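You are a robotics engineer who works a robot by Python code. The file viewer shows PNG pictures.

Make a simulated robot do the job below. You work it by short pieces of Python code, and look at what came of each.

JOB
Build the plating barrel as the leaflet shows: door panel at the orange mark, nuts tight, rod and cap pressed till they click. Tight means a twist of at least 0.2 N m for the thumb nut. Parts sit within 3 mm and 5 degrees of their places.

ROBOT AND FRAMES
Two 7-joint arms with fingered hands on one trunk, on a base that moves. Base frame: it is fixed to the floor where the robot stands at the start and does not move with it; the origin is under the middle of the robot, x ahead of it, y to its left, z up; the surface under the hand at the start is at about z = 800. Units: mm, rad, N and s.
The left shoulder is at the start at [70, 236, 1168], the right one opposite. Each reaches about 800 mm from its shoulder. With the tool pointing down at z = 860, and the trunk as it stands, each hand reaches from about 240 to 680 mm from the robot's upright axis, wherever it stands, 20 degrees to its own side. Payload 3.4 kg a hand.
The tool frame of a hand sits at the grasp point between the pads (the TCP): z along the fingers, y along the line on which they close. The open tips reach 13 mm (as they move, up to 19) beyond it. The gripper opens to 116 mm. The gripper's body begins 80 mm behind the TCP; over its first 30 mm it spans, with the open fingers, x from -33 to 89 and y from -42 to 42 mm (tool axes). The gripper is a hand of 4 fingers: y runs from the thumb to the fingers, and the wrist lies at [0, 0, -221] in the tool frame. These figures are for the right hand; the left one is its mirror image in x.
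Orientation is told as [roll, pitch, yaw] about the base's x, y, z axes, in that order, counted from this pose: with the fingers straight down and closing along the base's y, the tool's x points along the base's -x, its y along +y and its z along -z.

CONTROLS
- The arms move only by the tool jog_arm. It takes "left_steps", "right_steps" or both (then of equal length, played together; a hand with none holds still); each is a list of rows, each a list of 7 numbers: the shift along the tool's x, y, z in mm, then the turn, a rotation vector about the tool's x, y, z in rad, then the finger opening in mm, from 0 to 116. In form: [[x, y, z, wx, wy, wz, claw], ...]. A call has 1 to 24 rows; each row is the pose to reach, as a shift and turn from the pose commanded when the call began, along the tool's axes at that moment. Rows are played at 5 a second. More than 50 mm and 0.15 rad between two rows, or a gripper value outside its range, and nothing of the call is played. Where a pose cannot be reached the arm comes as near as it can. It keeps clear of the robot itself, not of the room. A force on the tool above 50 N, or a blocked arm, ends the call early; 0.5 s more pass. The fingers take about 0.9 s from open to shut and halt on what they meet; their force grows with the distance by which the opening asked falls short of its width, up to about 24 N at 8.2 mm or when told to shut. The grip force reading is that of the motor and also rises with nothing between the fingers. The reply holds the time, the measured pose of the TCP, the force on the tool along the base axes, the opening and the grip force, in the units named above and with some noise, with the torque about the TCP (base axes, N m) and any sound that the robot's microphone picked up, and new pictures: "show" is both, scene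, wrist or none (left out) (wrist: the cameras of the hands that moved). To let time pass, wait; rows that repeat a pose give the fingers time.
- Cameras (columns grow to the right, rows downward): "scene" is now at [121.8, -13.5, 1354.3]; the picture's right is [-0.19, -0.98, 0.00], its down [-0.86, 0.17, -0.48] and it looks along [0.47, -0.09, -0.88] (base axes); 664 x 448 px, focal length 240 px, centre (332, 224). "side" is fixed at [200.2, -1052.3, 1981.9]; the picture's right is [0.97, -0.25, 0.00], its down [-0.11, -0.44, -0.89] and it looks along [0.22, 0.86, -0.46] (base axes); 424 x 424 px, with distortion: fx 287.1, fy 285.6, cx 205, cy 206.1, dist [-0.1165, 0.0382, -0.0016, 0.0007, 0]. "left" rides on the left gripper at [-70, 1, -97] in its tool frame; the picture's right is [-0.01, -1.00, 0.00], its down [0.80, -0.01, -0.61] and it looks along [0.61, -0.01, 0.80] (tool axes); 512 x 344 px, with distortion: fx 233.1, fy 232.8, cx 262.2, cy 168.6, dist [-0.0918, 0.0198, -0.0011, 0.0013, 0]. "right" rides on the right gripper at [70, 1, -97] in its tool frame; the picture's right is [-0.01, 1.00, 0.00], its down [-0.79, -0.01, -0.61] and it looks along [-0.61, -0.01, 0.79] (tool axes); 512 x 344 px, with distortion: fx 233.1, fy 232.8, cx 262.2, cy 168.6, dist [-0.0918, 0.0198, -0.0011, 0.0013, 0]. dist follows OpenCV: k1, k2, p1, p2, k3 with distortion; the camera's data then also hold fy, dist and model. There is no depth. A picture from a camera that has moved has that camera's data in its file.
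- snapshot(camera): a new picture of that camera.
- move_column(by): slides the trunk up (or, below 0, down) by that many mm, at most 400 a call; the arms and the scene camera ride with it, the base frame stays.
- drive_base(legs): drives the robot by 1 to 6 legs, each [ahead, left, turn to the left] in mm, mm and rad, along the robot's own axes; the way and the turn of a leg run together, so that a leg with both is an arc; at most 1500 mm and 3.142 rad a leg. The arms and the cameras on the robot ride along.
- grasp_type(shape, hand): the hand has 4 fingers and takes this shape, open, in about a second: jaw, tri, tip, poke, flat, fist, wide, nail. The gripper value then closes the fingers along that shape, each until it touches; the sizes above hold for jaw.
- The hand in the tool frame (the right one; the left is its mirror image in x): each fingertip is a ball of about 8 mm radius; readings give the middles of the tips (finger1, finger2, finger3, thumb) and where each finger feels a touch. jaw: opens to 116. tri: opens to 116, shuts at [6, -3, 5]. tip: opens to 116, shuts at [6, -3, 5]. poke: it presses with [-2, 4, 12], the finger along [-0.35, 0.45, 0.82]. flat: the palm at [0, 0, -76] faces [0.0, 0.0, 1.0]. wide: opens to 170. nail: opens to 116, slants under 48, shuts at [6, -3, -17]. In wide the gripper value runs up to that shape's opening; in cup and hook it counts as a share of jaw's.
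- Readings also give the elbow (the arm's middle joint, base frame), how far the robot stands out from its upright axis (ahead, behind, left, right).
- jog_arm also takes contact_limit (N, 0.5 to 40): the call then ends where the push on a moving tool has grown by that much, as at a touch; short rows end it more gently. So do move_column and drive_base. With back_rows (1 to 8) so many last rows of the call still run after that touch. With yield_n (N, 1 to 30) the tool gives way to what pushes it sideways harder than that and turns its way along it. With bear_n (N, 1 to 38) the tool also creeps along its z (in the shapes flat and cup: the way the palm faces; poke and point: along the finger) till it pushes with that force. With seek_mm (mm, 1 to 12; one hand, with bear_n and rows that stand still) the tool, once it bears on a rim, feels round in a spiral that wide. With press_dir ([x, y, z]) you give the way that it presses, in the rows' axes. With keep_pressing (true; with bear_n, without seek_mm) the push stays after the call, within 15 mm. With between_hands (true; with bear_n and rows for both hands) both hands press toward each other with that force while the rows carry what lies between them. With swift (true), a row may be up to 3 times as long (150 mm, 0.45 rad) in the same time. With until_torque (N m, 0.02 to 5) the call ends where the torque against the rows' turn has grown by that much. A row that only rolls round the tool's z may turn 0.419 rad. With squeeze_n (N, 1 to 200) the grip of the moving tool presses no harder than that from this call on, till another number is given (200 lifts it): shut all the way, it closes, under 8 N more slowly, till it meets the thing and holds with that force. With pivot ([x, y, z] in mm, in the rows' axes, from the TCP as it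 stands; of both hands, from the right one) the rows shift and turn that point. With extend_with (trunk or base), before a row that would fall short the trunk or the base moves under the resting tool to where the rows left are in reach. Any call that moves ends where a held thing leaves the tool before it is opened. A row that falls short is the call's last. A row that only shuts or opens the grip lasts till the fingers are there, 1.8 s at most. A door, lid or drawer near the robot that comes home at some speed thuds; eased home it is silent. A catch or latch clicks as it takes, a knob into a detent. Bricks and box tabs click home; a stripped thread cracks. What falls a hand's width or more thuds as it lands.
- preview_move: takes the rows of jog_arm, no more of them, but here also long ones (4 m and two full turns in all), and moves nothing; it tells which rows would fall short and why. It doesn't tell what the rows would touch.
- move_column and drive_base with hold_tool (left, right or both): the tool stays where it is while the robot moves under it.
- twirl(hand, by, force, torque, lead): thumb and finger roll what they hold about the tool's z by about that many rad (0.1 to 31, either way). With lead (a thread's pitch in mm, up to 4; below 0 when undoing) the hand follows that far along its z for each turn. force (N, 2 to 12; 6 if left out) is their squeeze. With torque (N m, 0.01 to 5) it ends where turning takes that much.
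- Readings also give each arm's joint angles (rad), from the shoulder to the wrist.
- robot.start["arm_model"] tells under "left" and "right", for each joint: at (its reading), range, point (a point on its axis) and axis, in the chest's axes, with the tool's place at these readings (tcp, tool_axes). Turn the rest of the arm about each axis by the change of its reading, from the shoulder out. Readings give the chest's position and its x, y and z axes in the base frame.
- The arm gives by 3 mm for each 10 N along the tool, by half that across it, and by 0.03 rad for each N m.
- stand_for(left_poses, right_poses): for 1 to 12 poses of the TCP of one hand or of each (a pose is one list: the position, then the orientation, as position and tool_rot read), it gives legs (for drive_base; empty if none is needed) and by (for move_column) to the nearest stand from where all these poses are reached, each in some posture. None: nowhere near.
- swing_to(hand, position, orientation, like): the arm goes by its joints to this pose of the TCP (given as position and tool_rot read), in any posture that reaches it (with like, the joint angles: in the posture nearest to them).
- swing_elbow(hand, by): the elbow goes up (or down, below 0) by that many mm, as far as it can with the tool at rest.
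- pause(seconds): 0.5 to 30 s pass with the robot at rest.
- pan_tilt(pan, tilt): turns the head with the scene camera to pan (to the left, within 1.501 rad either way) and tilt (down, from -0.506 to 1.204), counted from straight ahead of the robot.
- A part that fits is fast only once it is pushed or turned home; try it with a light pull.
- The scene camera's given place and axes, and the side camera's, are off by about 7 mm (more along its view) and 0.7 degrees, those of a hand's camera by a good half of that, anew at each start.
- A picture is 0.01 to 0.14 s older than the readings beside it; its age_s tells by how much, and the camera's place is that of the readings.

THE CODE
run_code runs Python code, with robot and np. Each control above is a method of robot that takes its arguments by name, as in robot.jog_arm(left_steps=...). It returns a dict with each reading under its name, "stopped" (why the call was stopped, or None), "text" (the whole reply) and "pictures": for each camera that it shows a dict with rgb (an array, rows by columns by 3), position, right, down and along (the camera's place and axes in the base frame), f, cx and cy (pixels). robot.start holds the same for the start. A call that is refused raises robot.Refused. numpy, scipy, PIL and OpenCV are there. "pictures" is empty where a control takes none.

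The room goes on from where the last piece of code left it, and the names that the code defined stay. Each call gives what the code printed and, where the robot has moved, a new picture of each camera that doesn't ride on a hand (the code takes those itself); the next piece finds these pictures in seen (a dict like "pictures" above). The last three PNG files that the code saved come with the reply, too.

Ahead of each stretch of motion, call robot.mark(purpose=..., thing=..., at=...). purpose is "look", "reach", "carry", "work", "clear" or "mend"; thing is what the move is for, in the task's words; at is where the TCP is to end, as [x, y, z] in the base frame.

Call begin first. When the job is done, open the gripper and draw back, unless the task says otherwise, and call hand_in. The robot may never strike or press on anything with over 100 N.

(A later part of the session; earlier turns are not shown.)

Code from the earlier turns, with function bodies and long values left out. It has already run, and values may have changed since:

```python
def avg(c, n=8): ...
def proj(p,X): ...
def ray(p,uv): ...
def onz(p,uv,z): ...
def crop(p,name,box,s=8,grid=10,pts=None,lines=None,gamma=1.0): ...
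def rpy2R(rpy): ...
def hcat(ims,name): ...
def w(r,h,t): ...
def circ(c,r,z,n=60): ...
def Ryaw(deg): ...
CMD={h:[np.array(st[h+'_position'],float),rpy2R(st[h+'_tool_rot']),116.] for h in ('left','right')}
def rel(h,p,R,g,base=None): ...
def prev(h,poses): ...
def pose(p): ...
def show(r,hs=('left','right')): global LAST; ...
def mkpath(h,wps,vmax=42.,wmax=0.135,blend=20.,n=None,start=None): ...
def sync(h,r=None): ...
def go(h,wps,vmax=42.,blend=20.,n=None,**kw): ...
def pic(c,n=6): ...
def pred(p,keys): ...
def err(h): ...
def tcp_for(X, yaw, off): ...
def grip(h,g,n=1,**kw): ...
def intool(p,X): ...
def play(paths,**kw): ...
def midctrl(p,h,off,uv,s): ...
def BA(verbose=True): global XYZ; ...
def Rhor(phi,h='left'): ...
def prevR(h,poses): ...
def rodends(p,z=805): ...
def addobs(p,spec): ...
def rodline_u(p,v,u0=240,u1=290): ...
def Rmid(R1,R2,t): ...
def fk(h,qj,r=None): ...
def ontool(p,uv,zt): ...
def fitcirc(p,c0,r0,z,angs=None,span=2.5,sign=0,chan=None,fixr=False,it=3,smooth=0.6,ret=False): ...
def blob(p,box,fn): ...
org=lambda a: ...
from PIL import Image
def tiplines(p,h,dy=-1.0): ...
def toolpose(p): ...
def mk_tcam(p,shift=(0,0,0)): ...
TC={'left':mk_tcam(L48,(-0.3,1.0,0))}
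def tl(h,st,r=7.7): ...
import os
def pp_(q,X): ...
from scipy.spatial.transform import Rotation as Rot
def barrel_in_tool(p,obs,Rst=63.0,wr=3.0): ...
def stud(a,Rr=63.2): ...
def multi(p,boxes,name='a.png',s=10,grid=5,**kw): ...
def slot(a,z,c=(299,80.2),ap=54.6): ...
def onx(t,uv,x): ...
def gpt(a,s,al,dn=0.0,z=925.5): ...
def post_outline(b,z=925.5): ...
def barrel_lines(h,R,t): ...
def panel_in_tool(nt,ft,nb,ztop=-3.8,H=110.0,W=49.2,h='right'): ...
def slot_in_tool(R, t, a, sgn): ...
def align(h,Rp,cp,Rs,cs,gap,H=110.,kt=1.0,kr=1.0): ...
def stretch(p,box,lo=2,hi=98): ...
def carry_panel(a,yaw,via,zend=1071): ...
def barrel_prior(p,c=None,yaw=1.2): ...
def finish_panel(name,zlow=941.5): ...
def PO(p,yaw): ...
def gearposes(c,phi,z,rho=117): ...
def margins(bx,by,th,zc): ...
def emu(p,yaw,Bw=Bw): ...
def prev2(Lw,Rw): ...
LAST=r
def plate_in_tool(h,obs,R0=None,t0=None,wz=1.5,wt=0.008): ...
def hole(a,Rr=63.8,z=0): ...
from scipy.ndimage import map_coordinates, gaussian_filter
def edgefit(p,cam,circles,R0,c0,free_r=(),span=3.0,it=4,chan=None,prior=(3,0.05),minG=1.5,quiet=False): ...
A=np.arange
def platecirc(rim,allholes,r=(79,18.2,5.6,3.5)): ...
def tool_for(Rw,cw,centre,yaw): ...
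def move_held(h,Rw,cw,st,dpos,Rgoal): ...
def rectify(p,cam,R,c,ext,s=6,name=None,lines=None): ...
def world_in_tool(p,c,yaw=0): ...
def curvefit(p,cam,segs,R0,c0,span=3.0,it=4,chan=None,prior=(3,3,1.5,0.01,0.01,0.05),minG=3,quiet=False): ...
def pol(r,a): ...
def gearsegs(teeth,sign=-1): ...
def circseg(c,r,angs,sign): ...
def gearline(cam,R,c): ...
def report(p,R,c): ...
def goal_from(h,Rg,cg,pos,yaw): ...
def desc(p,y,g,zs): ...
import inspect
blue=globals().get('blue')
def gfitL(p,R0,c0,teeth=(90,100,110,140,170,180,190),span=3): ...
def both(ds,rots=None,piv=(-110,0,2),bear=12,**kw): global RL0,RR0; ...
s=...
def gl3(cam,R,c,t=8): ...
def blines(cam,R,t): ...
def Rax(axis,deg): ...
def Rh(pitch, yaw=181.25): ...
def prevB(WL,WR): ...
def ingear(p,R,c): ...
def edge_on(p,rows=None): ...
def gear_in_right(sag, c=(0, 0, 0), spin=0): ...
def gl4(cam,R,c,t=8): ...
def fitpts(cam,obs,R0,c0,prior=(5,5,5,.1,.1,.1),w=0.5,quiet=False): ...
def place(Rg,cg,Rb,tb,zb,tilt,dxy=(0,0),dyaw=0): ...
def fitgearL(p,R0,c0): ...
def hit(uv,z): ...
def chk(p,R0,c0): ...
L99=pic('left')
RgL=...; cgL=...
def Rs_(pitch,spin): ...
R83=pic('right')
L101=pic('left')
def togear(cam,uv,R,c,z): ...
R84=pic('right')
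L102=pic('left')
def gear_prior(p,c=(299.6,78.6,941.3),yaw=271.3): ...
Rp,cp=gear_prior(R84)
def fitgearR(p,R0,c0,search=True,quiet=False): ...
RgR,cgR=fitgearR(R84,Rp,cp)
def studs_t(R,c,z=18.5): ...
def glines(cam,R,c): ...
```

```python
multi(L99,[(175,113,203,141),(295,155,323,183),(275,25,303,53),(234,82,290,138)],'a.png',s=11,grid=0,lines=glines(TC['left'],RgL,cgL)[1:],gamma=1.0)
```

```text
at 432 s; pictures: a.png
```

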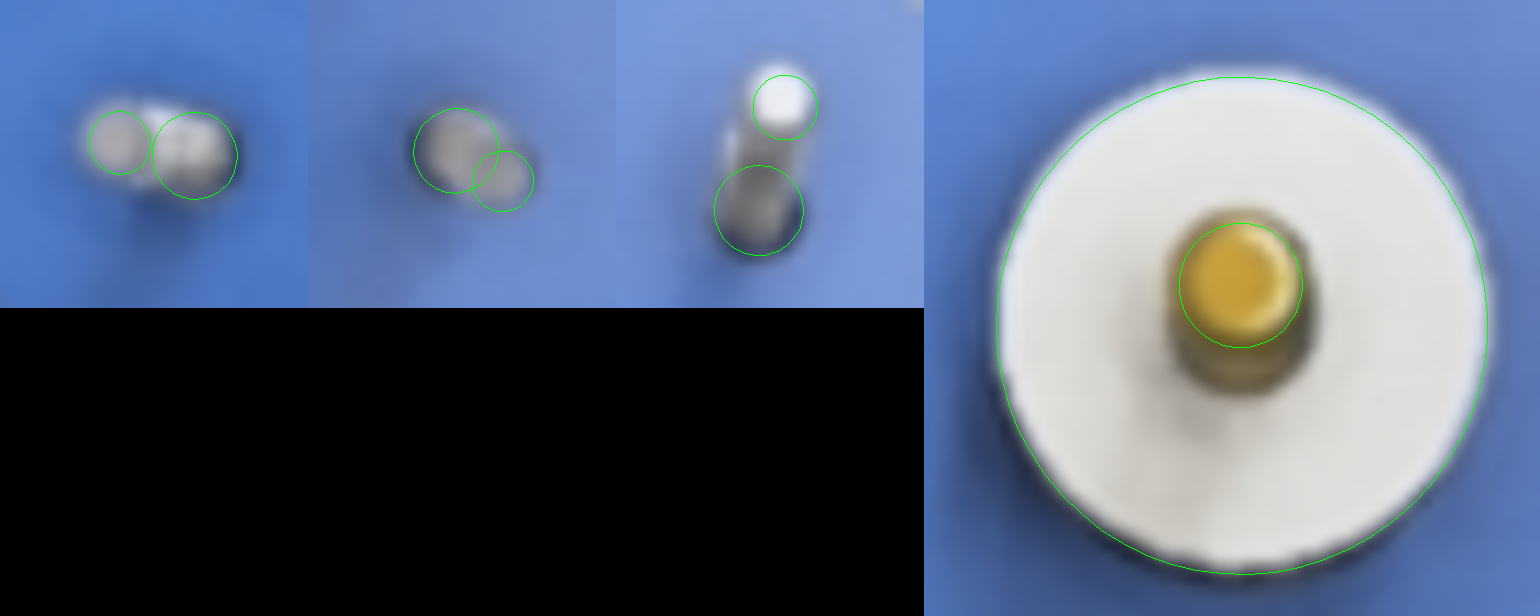

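```python
def jog(h,rows,**kw):
    """rows in the tool frame from CMD"""
    p0,R0,_=CMD[h]
    return play({h:[(p0+R0@np.array(x[:3],float),R0@Rot.from_rotvec(x[3:6]).as_matrix(),x[6]) for x in rows]},**kw)
SOFF=np.array([0.35,0.3,0])
zs=[2.5,5,6.5,8,9.5,11,12.5,14,15.5,17,18.5,20,21.5,23]
r=jog('right',[[0.4,-0.2,z,0,0,0,0] for z in zs],contact_limit=2)
R85=pic('right'); L103=pic('left')
RgR,cgR=fitgearR(R85,*gear_prior(R85,(297.15,80.08,939.55))); report(R85,RgR,cgR); print(studs_t(RgR,cgR+RgR@SOFF))
crop(R85,'a.png',(215,100,310,195),11,5,gamma=0.55,lines=[proj(TC['right'],circ((0.15,-0.26),r_,2.0)) for r_ in(3.3,12.5)])
crop(L103,'b.png',(260,0,350,60),12,5,gamma=0.7)
```

```text
t 435.4 stopped: stopped in row 14 (right hand): the force on the tool changed by as much as was asked; the commanded pose now lies on the row's line, as far along as the tool got
  right pos [299.4, 15.5, 960.1] rpy [ -0.06   0.06 -37.7 ] F [1.0, -0.2, -1.3] T [0.02, 0.04, -0.05] w 0.3 gf 20.0 
    tips [[19.1, 2.6, 4.8], [-18.7, 2.8, 3.4], [-19.1, -4.3, 2.9], [19.1, -2.7, 4.2]] 
    q [1.44, 1.082, -1.799, 2.136, -1.813, 1.314, -2.782] elb [184.7, -257.0, 1266.3]
  + stopped in row 14 (right hand) : the force on the tool changed by as much as was asked; the commanded pose now lies on the row's line, as far along as the tool got
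n 62 of 64 med px 0.14 c [40.96 48.92 20.9 ] drot [ 0.05  0.01 -0.17]
   base: [296.88  79.25 939.19] rot [  0.05  -0.03 -88.87]
{'C': array([ 0.53, -0.9 ,  2.43]), 'A': array([ 17.5 , 108.3 ,   2.26]), 'B': array([103.58,  39.01,   2.51])}
at 435 s; pictures: scene, side, a.png, b.png
```

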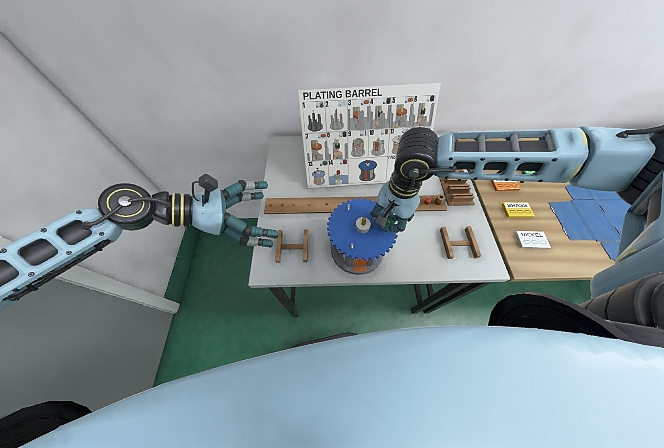

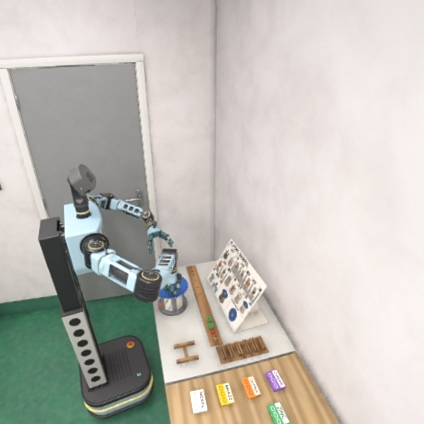

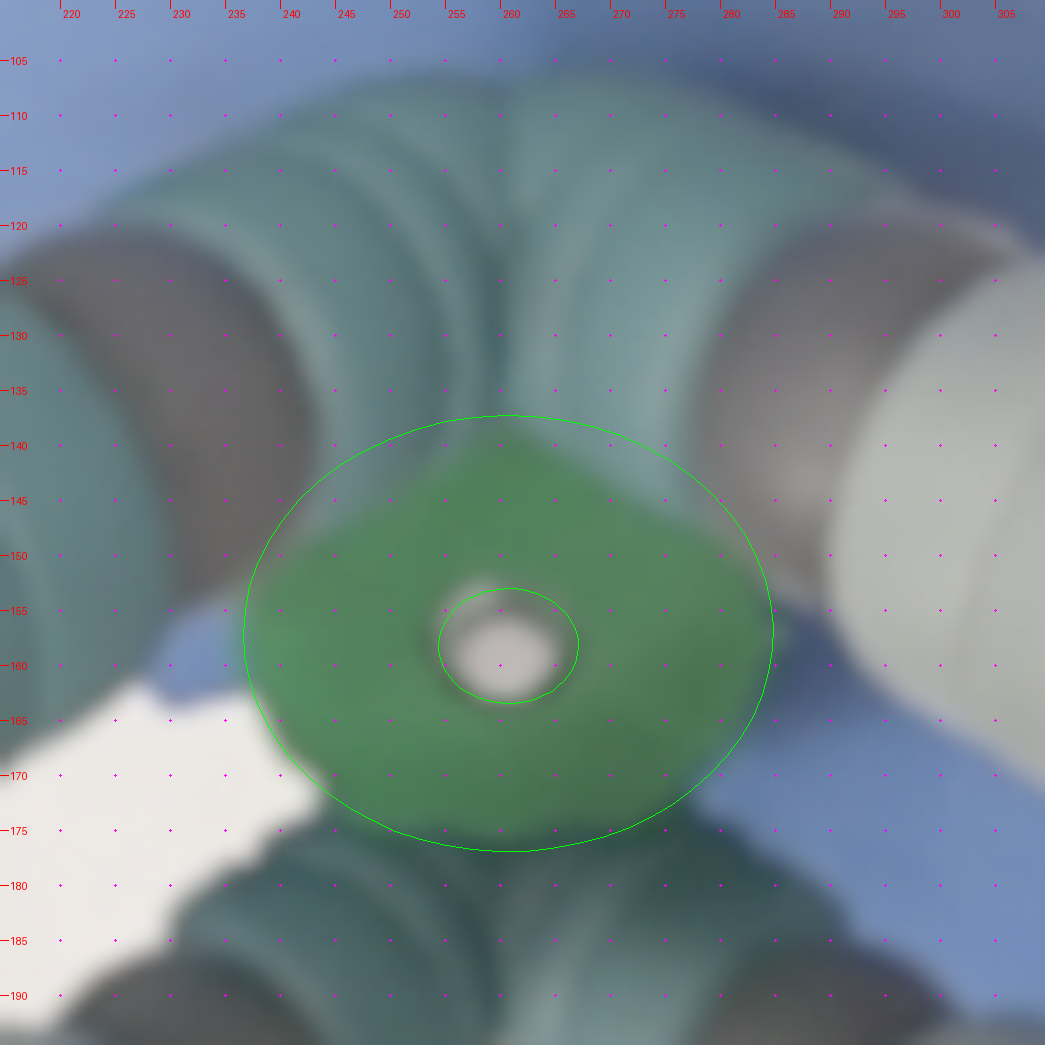

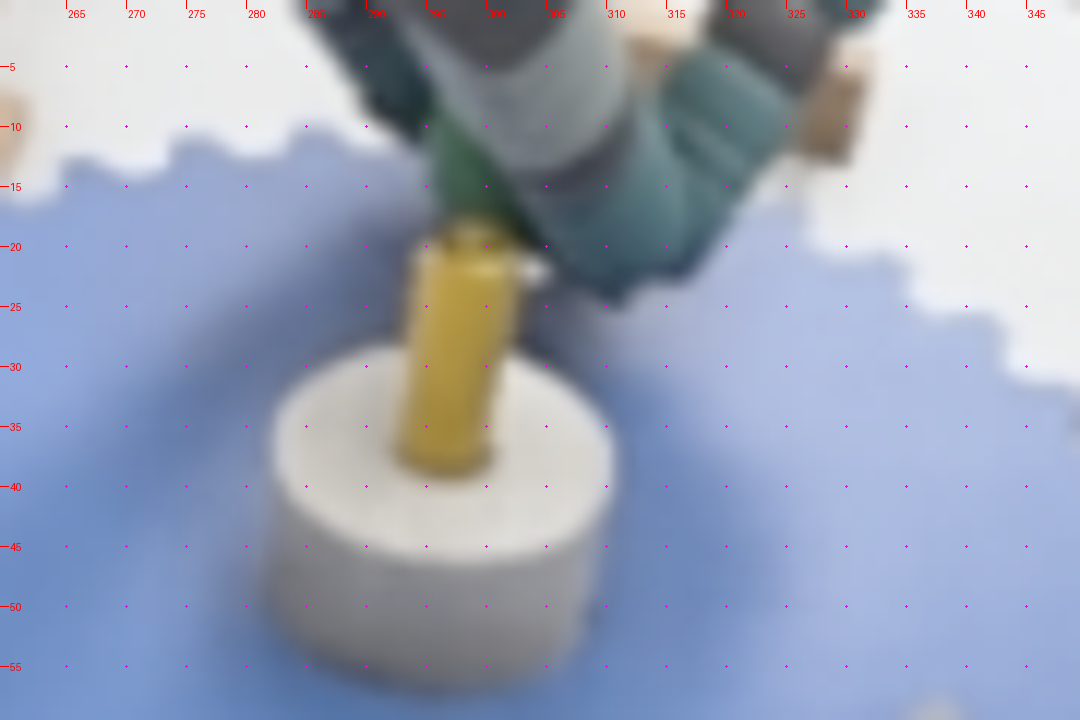

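```python
robot.mark(purpose='work',thing='green thumb nut',at=[299.5,15.5,957.])
def rollrows(total,g,vmax=0.4,dz=0.,g0=None):
    n=max(2,int(np.ceil(abs(total)/vmax+1.0))); w=np.ones(n); w[0]=w[-1]=0.5; th=np.cumsum(w)/w.sum()
    return [[0,0,float(dz*t),0,0,float(total*t),float(g)] for t in th]
def raw(h,rows,**kw):
    r=robot.jog_arm(**{h+'_steps':rows},**kw); show(r,[h]); sync(h,r); CMD[h][2]=rows[-1][6]; return r
r=raw('right',rollrows(5.5,0),bear_n=2,until_torque=0.15)
R86=pic('right'); L104=pic('left')
RgR,cgR=fitgearR(R86,*gear_prior(R86,(297.5,79.2,939.5))); report(R86,RgR,cgR); print(studs_t(RgR,cgR+RgR@SOFF))
crop(R86,'a.png',(215,100,310,195),11,5,gamma=0.55,lines=[proj(TC['right'],circ((0.15,-0.26),r_,2.0)) for r_ in(3.3,12.5)])
crop(L104,'b.png',(260,0,350,60),12,5,gamma=0.7)
```

```text
t 439.0 stopped: None
  right pos [300.0, 16.1, 959.6] rpy [ 0.   -0.17  6.93] F [1.8, -0.7, 1.0] T [0.04, 0.04, 0.02] w 0.3 gf 24.3 
    tips [[19.1, 2.6, 4.8], [-18.7, 2.8, 3.4], [-19.1, -4.3, 2.9], [19.1, -2.7, 4.2]] 
    q [1.002, 1.08, -1.323, 2.138, -1.936, 1.489, 2.669] elb [169.1, -259.2, 1214.0]
n 68 of 80 med px 0.14 c [-5.43 62.96 19.5 ] drot [ 0.13  0.17 -0.43]
   base: [297.85  79.27 940.12] rot [  0.23   0.03 -89.13]
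{'C': array([ 1.04, -0.91,  1.16]), 'A': array([-64.02,  88.42,   0.95]), 'B': array([ 45.87, 100.09,   0.88])}
at 439 s; pictures: scene, side, a.png, b.png
```

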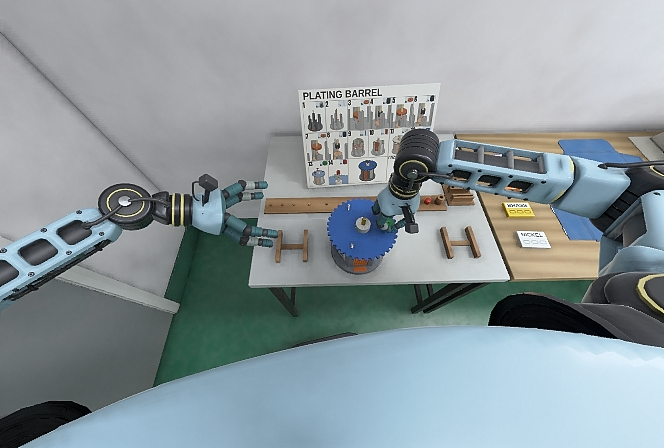

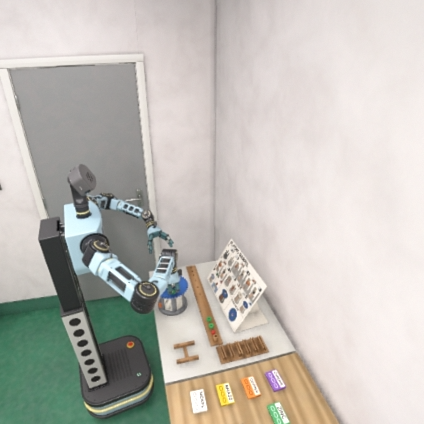

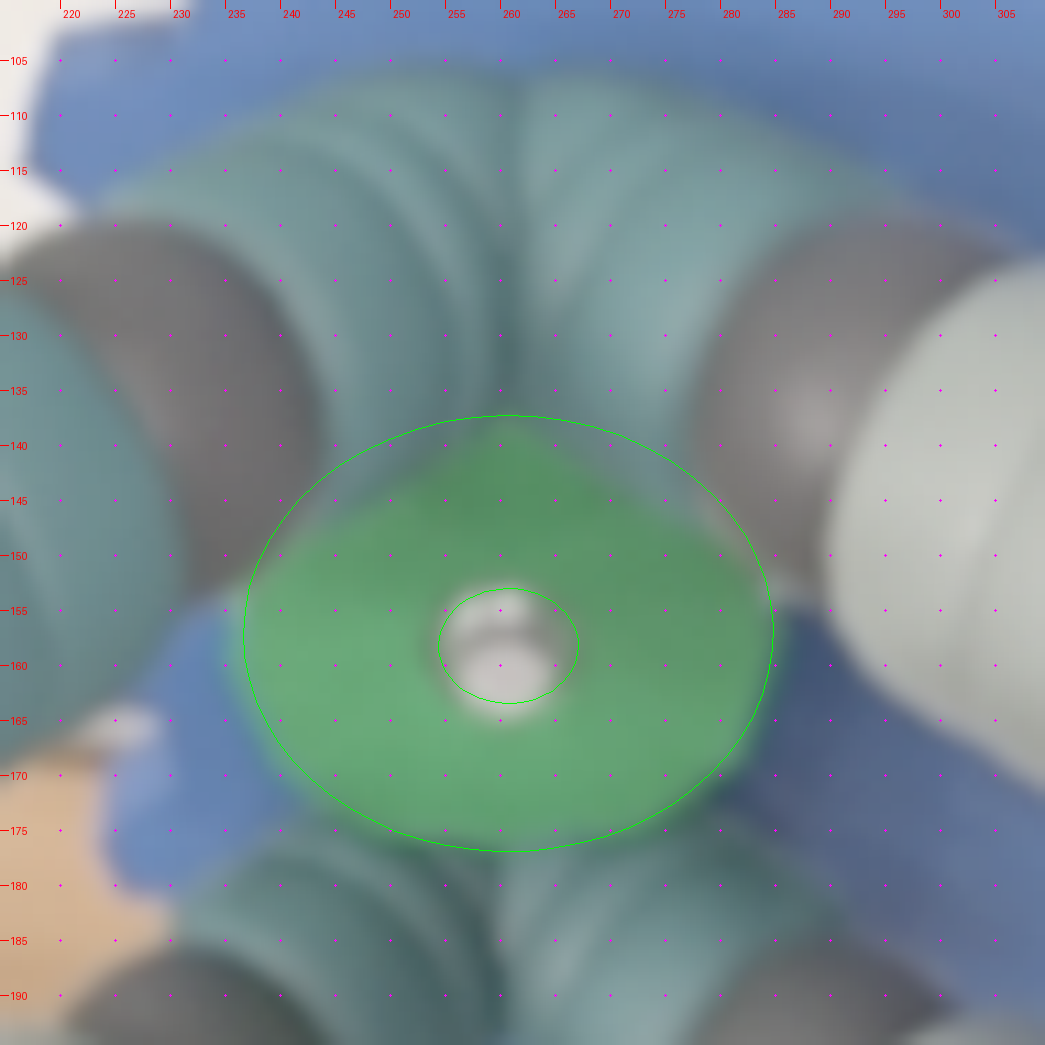

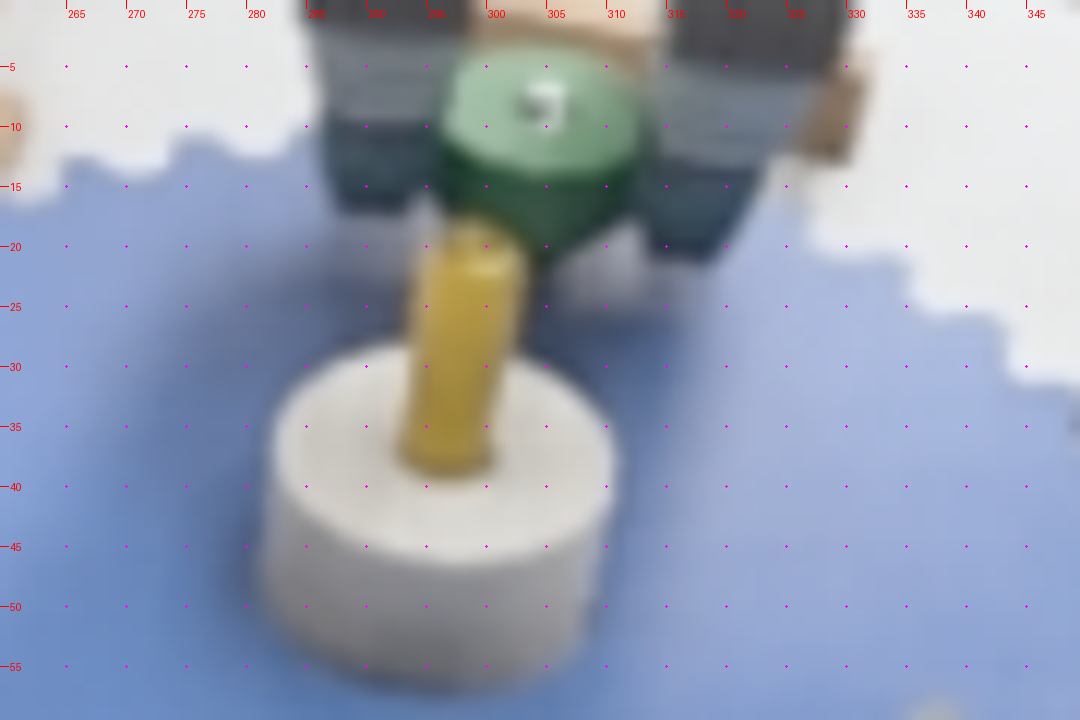

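```python
crop(R86,'a.png',(0,0,512,344),3,0,gamma=0.8)
S=pic('scene'); crop(S,'b.png',(360,180,450,240),12,0)
crop(L102,'c.png',(205,10,265,70),14,5,gamma=0.8)
```

```text
at 439 s; pictures: a.png, b.png, c.png
```

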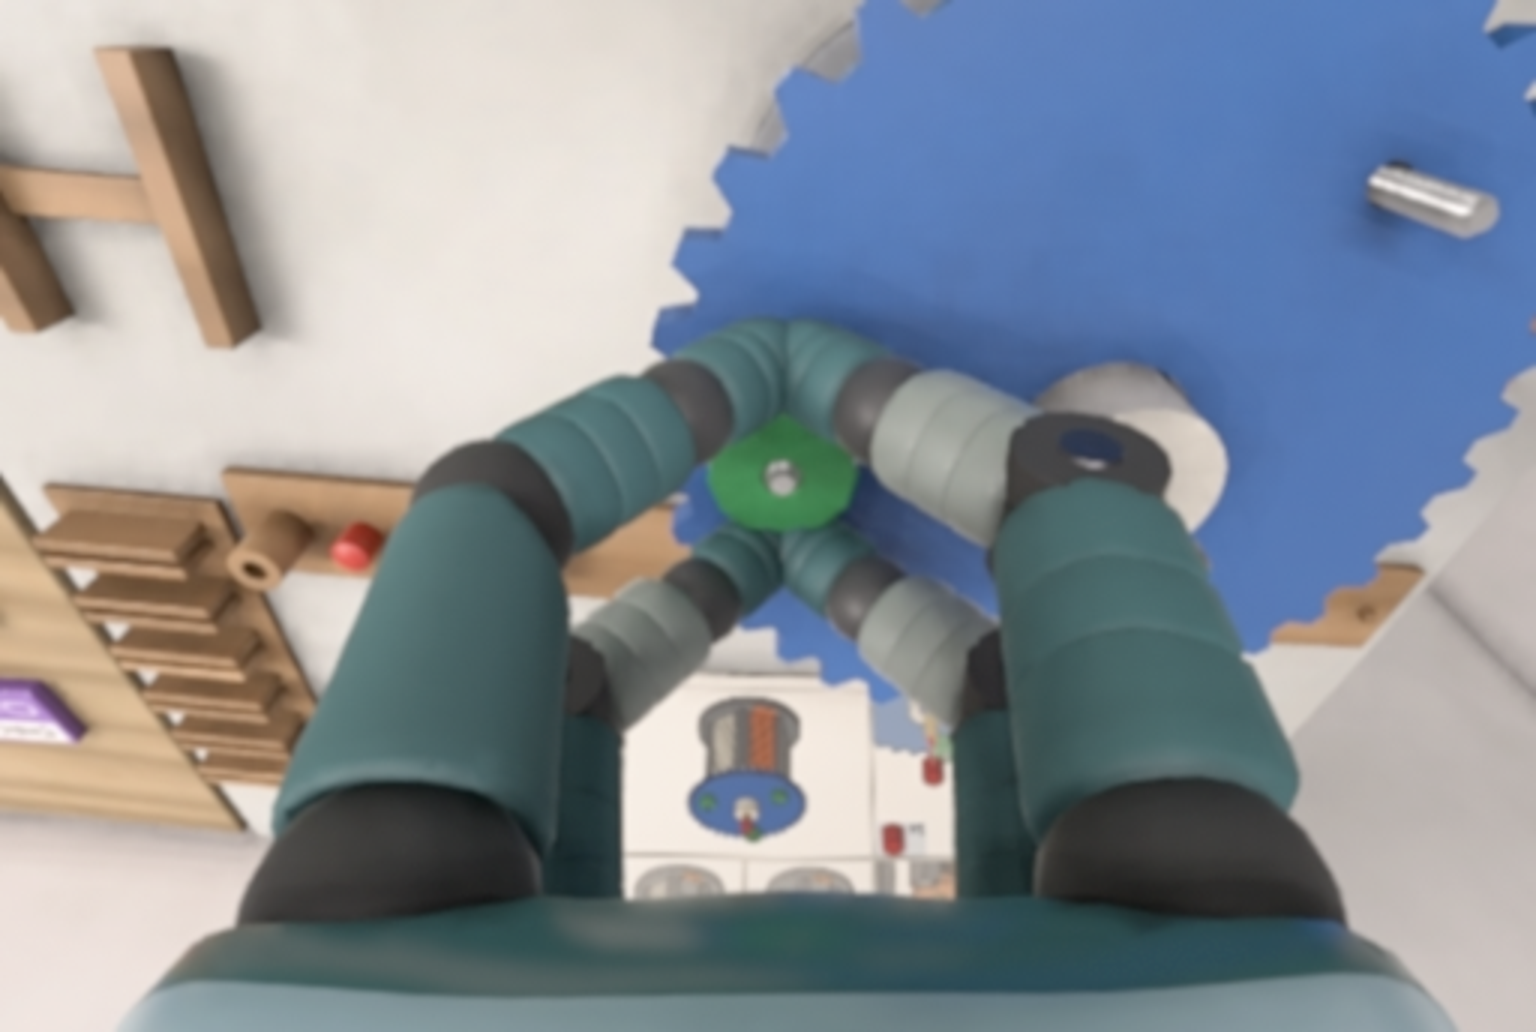

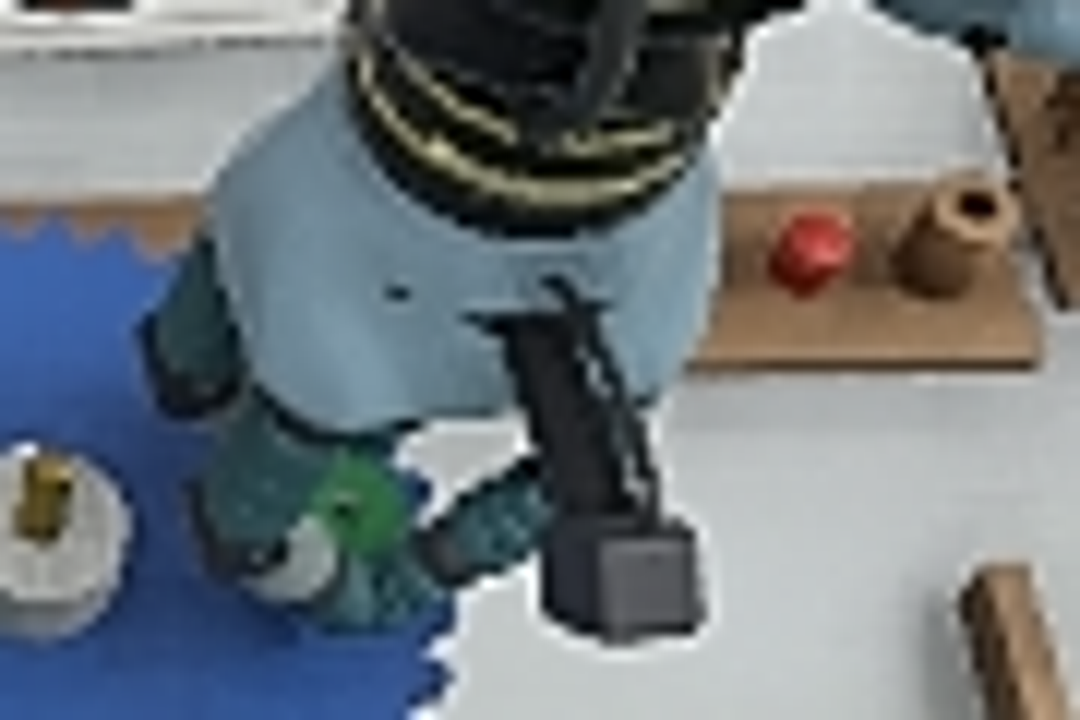

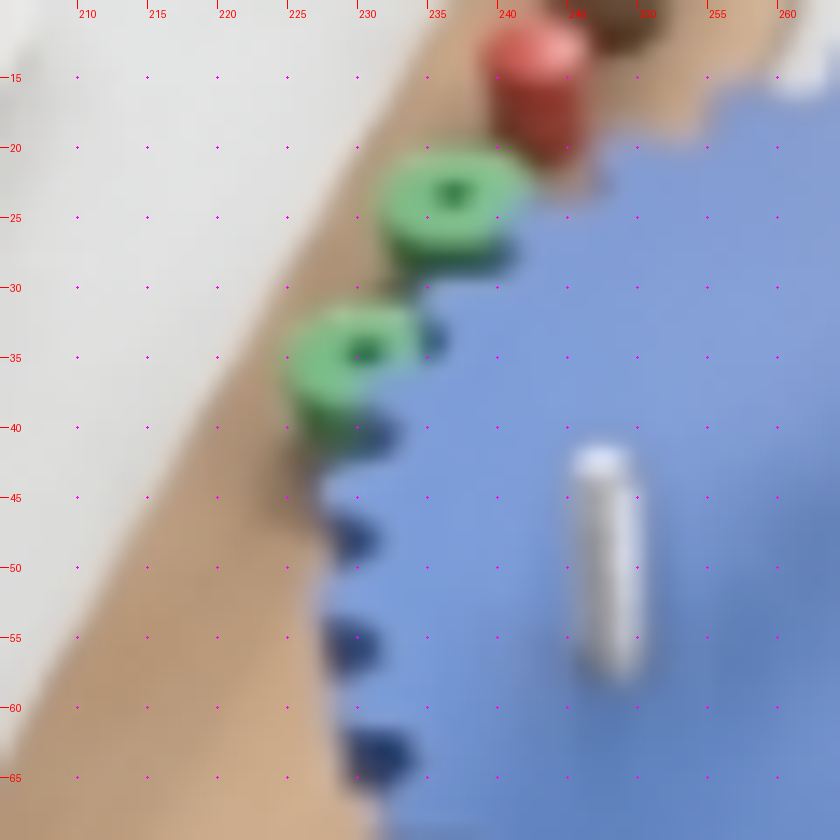

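```python
back=[[0,0,0,0,0,0,16.]]+rollrows(-5.3,16)
back[-1][6]=12.; back.append(back[-1][:6]+[0.])
r=raw('right',back)
R87=pic('right')
r=raw('right',rollrows(5.2,0),bear_n=2,until_torque=0.15)
R88=pic('right'); L105=pic('left')
RgR,cgR=fitgearR(R88,*gear_prior(R88,(297.8,79.2,940))); report(R88,RgR,cgR); print(studs_t(RgR,cgR+RgR@SOFF))
ln=[proj(TC['right'],circ((0.15,-0.26),r_,2.0)) for r_ in(3.3,12.5)]
def side(ps,box,name,s=11,grid=5,**kw):
    ims=[]
    for p in ps:
        crop(p,'/tmp/_m.png',box,s=s,grid=grid,**kw); ims.append(Image.open('/tmp/_m.png').copy())
    im=Image.new('RGB',(sum(i.width for i in ims),ims[0].height)); x=0
    for i in ims: im.paste(i,(x,0)); x+=i.width
    os.remove('/tmp/_m.png'); im.save(name)
side([R87,R88],(228,125,294,190),'a.png',gamma=0.55,lines=ln)
side([L104,L105],(280,0,330,35),'b.png',s=14,gamma=0.7)
```

```text
t 444.4 stopped: None
  right pos [298.7, 15.7, 959.3] rpy [  0.06   0.23 -49.5 ] F [0.3, -0.9, 0.4] T [-0.02, 0.0, 0.02] w 0.3 gf 17.1 
    tips [[19.2, 4.0, 3.4], [-19.3, 6.2, 3.4], [-18.7, -4.2, 4.2], [19.1, -4.6, 4.4]] 
    q [1.278, 1.091, -1.639, 2.129, -1.866, 1.363, -2.592] elb [178.6, -257.3, 1249.3]
t 447.7 stopped: None
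  right pos [299.7, 16.6, 956.7] rpy [-0.06 -0.23 12.61] F [-0.5, -2.1, 2.7] T [0.0, -0.02, 0.03] w 0.3 gf 23.7 
    tips [[18.6, 5.1, 3.0], [-18.5, 5.2, 4.0], [-19.6, -4.1, 3.0], [18.7, -5.1, 3.7]] 
    q [0.845, 1.051, -1.169, 2.126, -1.997, 1.539, 2.543] elb [160.4, -257.0, 1198.4]
n 73 of 80 med px 0.21 c [-11.42  61.84  15.58] drot [-0.07  0.21 -0.5 ]
   base: [297.41  79.44 941.1 ] rot [  0.11   0.22 -89.2 ]
{'C': array([ 1.34, -1.1 , -2.67]), 'A': array([-72.33,  81.27,  -2.74]), 'B': array([ 35.83, 103.88,  -3.33])}
at 448 s; pictures: scene, side, a.png, b.png
```

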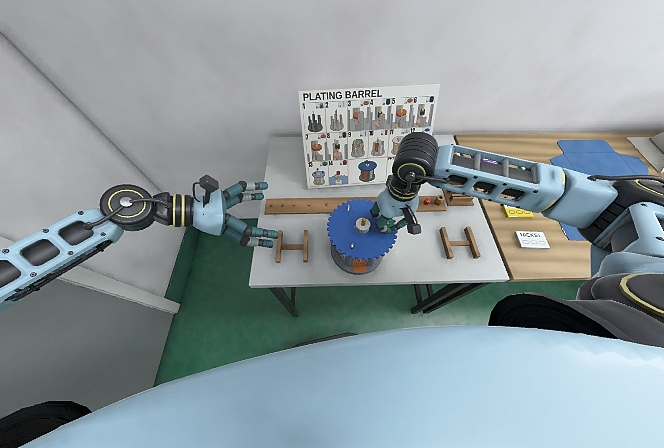

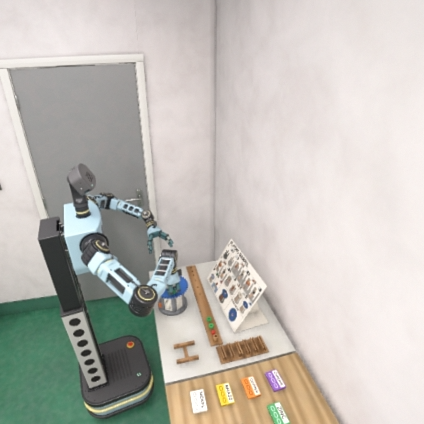

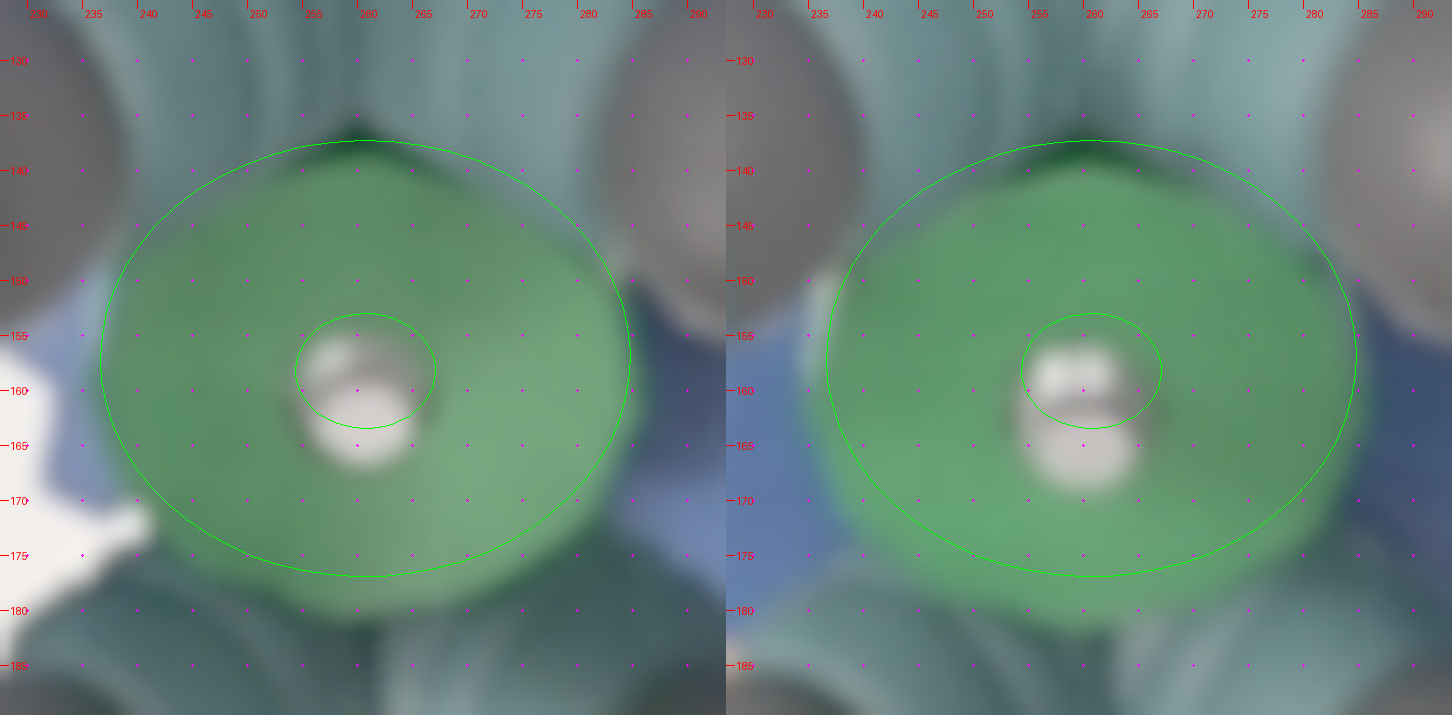

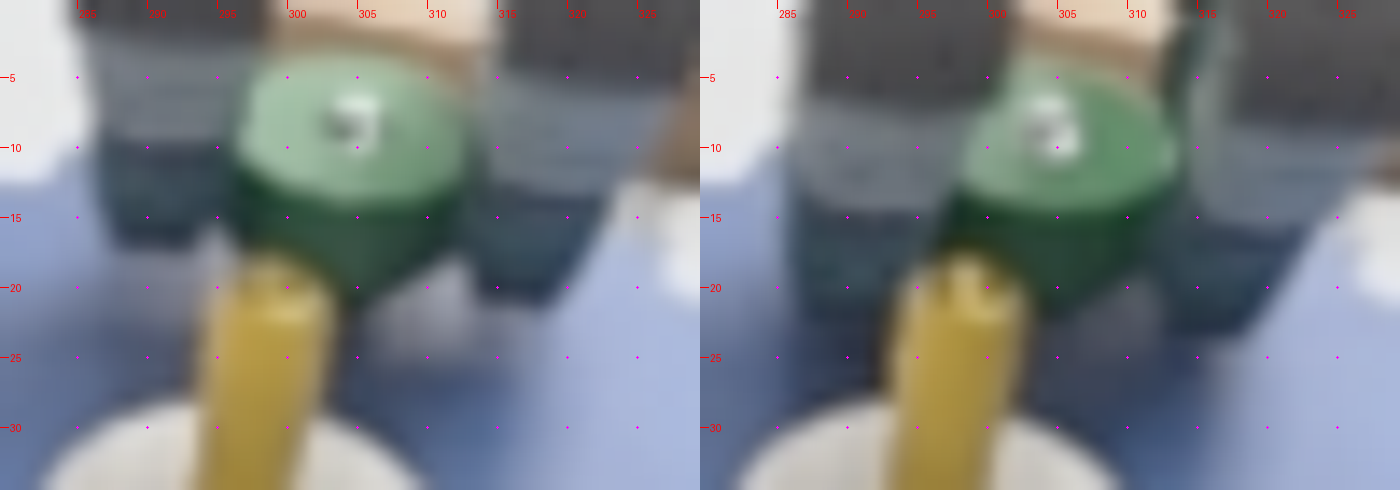

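```python
s=robot.snapshot('right'); print(s.keys()); print(s['text'][:400])
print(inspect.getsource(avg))
print(LAST['text'])
```

```text
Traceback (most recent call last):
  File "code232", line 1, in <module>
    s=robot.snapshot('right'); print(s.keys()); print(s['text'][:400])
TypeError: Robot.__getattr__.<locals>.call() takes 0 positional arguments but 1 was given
at 448 s; pictures: none, as the robot has not moved
```

```python
s=robot.snapshot(camera='right'); print(s.keys()); print(s['text'][:400])
print(LAST['text'])
```

```text
dict_keys(['stopped', 'text', 'taken', 'pictures'])
taken
time: 447.7
left_position: [280.8, 300.8, 1040.7]
left_tool_rot: [0.003, -1.085, -1.311]
left_ft_force: [0.4, 0.3, 0.1]
left_wrist_torque: [-0.02, 0.01, 0.0]
left_gripper_width: 109.3
left_grasp_force: 0.1
left_shape: jaw
left_fingertips: [[-19.1, 63.0, 4.8], [19.0, 62.7, 4.6], [18.8, -63.4, 5.6], [-18.8, -62.9, 5.3]]
left_joint angles: [0.803, 1.108, -1.187, 1.997, -1.023, 0.682, -2.756]
left_elbow: [-22.7, 656.5, 1202.2]
right_position: [299.7, 16.6, 956.7]
right_tool_rot: [-0.001, -0.004, 0.22]
right_ft_force: [-0.5, -2.1, 2.7]
right_wrist_torque: [0.0, -0.02, 0.03]
right_gripper_width: 0.3
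right_grasp_force: 23.7
right_shape: jaw
right_fingertips: [[18.6, 5.1, 3.0], [-18.5, 5.2, 4.0], [-19.6, -4.1, 3.0], [18.7, -5.1, 3.7]]
right_joint angles: [0.845, 1.051, -1.169, 2.126, -1.997, 1.539, 2.543]
right_elbow: [160.4, -257.0, 1198.4]
right joints allow a turn about the tool's z of: [0.524, -5.585]
trunk travel left (down, up): [-800.0, 140.0]
robot x, y, heading: [-118.4, 161.7, 0.186]
stands out: [490.0, 263.0, 540.0, 530.0]
chest position: [-113.0, 161.6, 1295.7]
chest axes: [[0.9837, 0.18, -0.002], [-0.18, 0.9837, 0.0], [0.0019, 0.0003, 1.0]]
head pan, tilt: [-0.192, 1.072]
at 448 s; pictures: none, as the robot has not moved
```

```python
def back_to_pinch(total,nut=(0.3,-0.6),dz=0.0):
    n=int(np.ceil((total-0.42)/0.4+0.5)); w=np.ones(n); w[0]=0.5; th=np.cumsum(w)/w.sum()*(total-0.42)
    rows=[[0,0,0,0,0,0,16.]]+[[0,0,0,0,0,-float(t),16.] for t in th]
    for k,g in zip((-3,-2,-1),(22.,28.,32.)): rows[k][6]=g
    for f,dt in zip((0.2,0.55,0.87,1.0),(0.148,0.28,0.38,0.42)):
        t=-(total-0.42+dt); Rz=Rot.from_rotvec([0,0,t]).as_matrix()
        Rf=Rot.from_rotvec([0,0,-total]).as_matrix()
        p=f*(np.r_[nut,dz]-Rf@np.array([19.,0,0]))
        rows.append([*map(float,p),0,0,float(t),32.])
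    return rows
print(onz(TC['right'],(260,165),-2.7))
rows=back_to_pinch(5.33,nut=(0.5,-0.7),dz=-0.5)
r=raw('right',rows)
R89=pic('right')
RgR,cgR=fitgearR(R89,*gear_prior(R89,(297.4,79.4,940.5),270.9)); report(R89,RgR,cgR); sT=studs_t(RgR,cgR+RgR@SOFF); print(sT)
crop(R89,'a.png',(200,70,320,170),10,5,gamma=0.65,lines=[proj(TC['right'],circ(sT['C'][:2],2.3,sT['C'][2])),proj(TC['right'],circ(sT['C'][:2],12.5,sT['C'][2]+3.5))])
```

```text
[[-0.7  -0.65 -2.7 ]]
t 452.4 stopped: None
  right pos [313.0, 3.5, 954.5] rpy [  0.23   0.29 -41.94] F [-0.2, -0.1, 0.1] T [-0.01, 0.01, 0.04] w 33.5 gf 0.1 
    tips [[18.6, 25.5, 4.0], [-18.8, 24.0, 4.2], [-18.2, -23.9, 4.4], [19.1, -24.2, 4.0]] 
    q [1.204, 1.115, -1.541, 2.089, -1.862, 1.388, -2.803] elb [171.4, -260.7, 1238.5]
n 54 of 56 med px 0.14 c [62.69 46.88 15.71] drot [0.02 0.07 0.64]
   base: [297.68  80.37 939.29] rot [  0.07   0.04 -88.46]
{'C': array([18.42,  0.59, -3.12]), 'A': array([ 44.17, 108.05,  -2.7 ]), 'B': array([124.36,  32.02,  -2.56])}
at 452 s; pictures: scene, side, a.png
```

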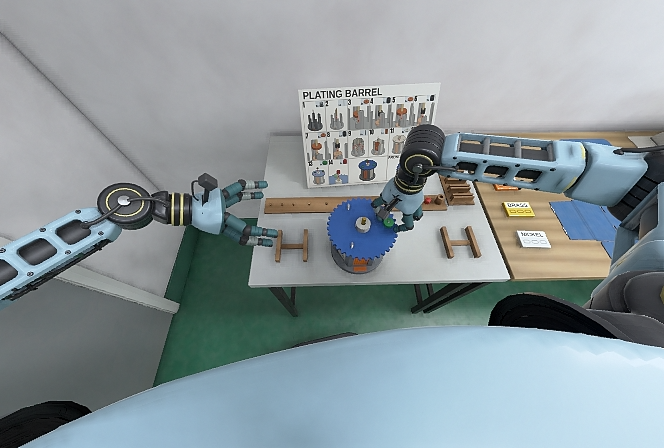

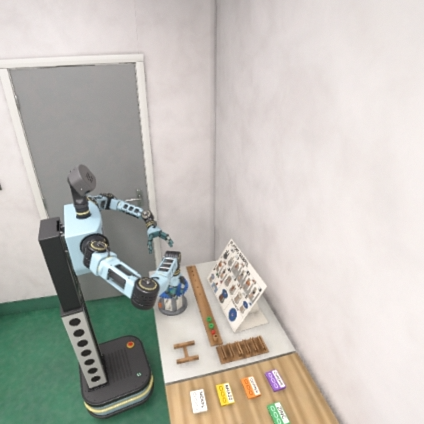

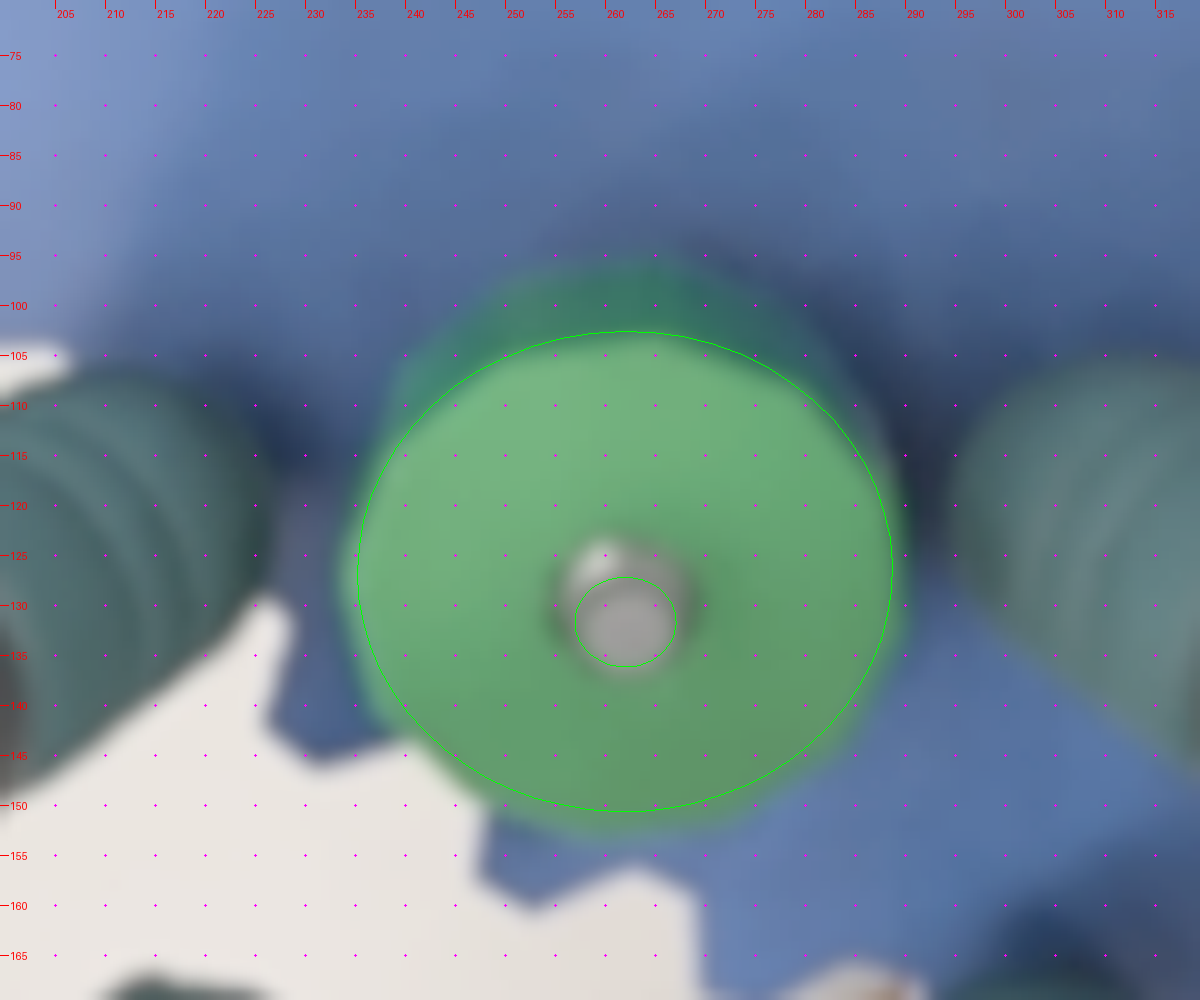

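```python
def tq(r,piv=(19,0,3),h='right'):
    R=rpy2R(r[h+'_tool_rot']); F=np.array(r.get(h+'_mean force',r[h+'_ft_force'])); T=np.array(r[h+'_wrist_torque'])
    Tn=T-np.cross(R@np.array(piv)/1000,F); print('   torque about the nut',Tn.round(3),'F',F); return Tn[2]
r=raw('right',[[-0.7,0.5,-1.0,0,0,0,g] for g in(27.,20.,0.,0.)])
tq(r)
R90=pic('right')
rows=[[0,0,0,0,0,0.12*(i+1),0.] for i in range(23)]
r=raw('right',rows,pivot=[19.,0.2,0.],until_torque=0.27)
tq(r)
R91=pic('right'); L106=pic('left')
side([R90,R91],(222,85,302,165),'a.png',s=9,gamma=0.6)
side([L105,L106],(280,0,330,35),'b.png',s=14,gamma=0.7)
```

```text
t 453.6 stopped: None
  right pos [314.1, 4.2, 956.4] rpy [  0.17   0.17 -42.06] F [0.5, -0.2, -0.7] T [0.0, -0.04, 0.04] w 22.2 gf 24.1 
    tips [[18.7, 17.0, 3.0], [-19.2, 4.9, -1.4], [-19.1, -5.4, -1.4], [18.7, -16.9, 2.7]] 
    q [1.206, 1.114, -1.539, 2.087, -1.862, 1.391, -2.801] elb [171.3, -259.2, 1238.7]
  + left_mean force : [-0.04, -0.13, 0.12]
  + right_mean force : [0.67, 0.19, 0.08]
  + right_touch : [[18.5, 12.4, 4.0], None, None, [19.0, -11.6, 3.8]]
   torque about the nut [-0.   -0.04  0.05] F [0.67 0.19 0.08]
t 458.7 stopped: None
  right pos [282.1, 22.8, 955.1] rpy [  0.06   0.06 160.08] F [-1.9, -1.4, 0.9] T [0.01, 0.03, 0.0] w 20.8 gf 24.7 
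    tips [[18.7, 17.0, 3.0], [-19.2, 4.8, -1.4], [-18.7, -5.6, -0.3], [18.7, -16.9, 2.7]] 
    q [1.037, 1.084, -1.4, 2.185, -1.95, 1.464, 0.058] elb [167.0, -259.8, 1225.6]
  + right_touch : [[17.1, 12.0, 2.7], None, None, [18.7, -12.4, 3.3]]
   torque about the nut [0.02 0.04 0.04] F [-1.9 -1.4  0.9]
at 459 s; pictures: scene, side, a.png, b.png
```

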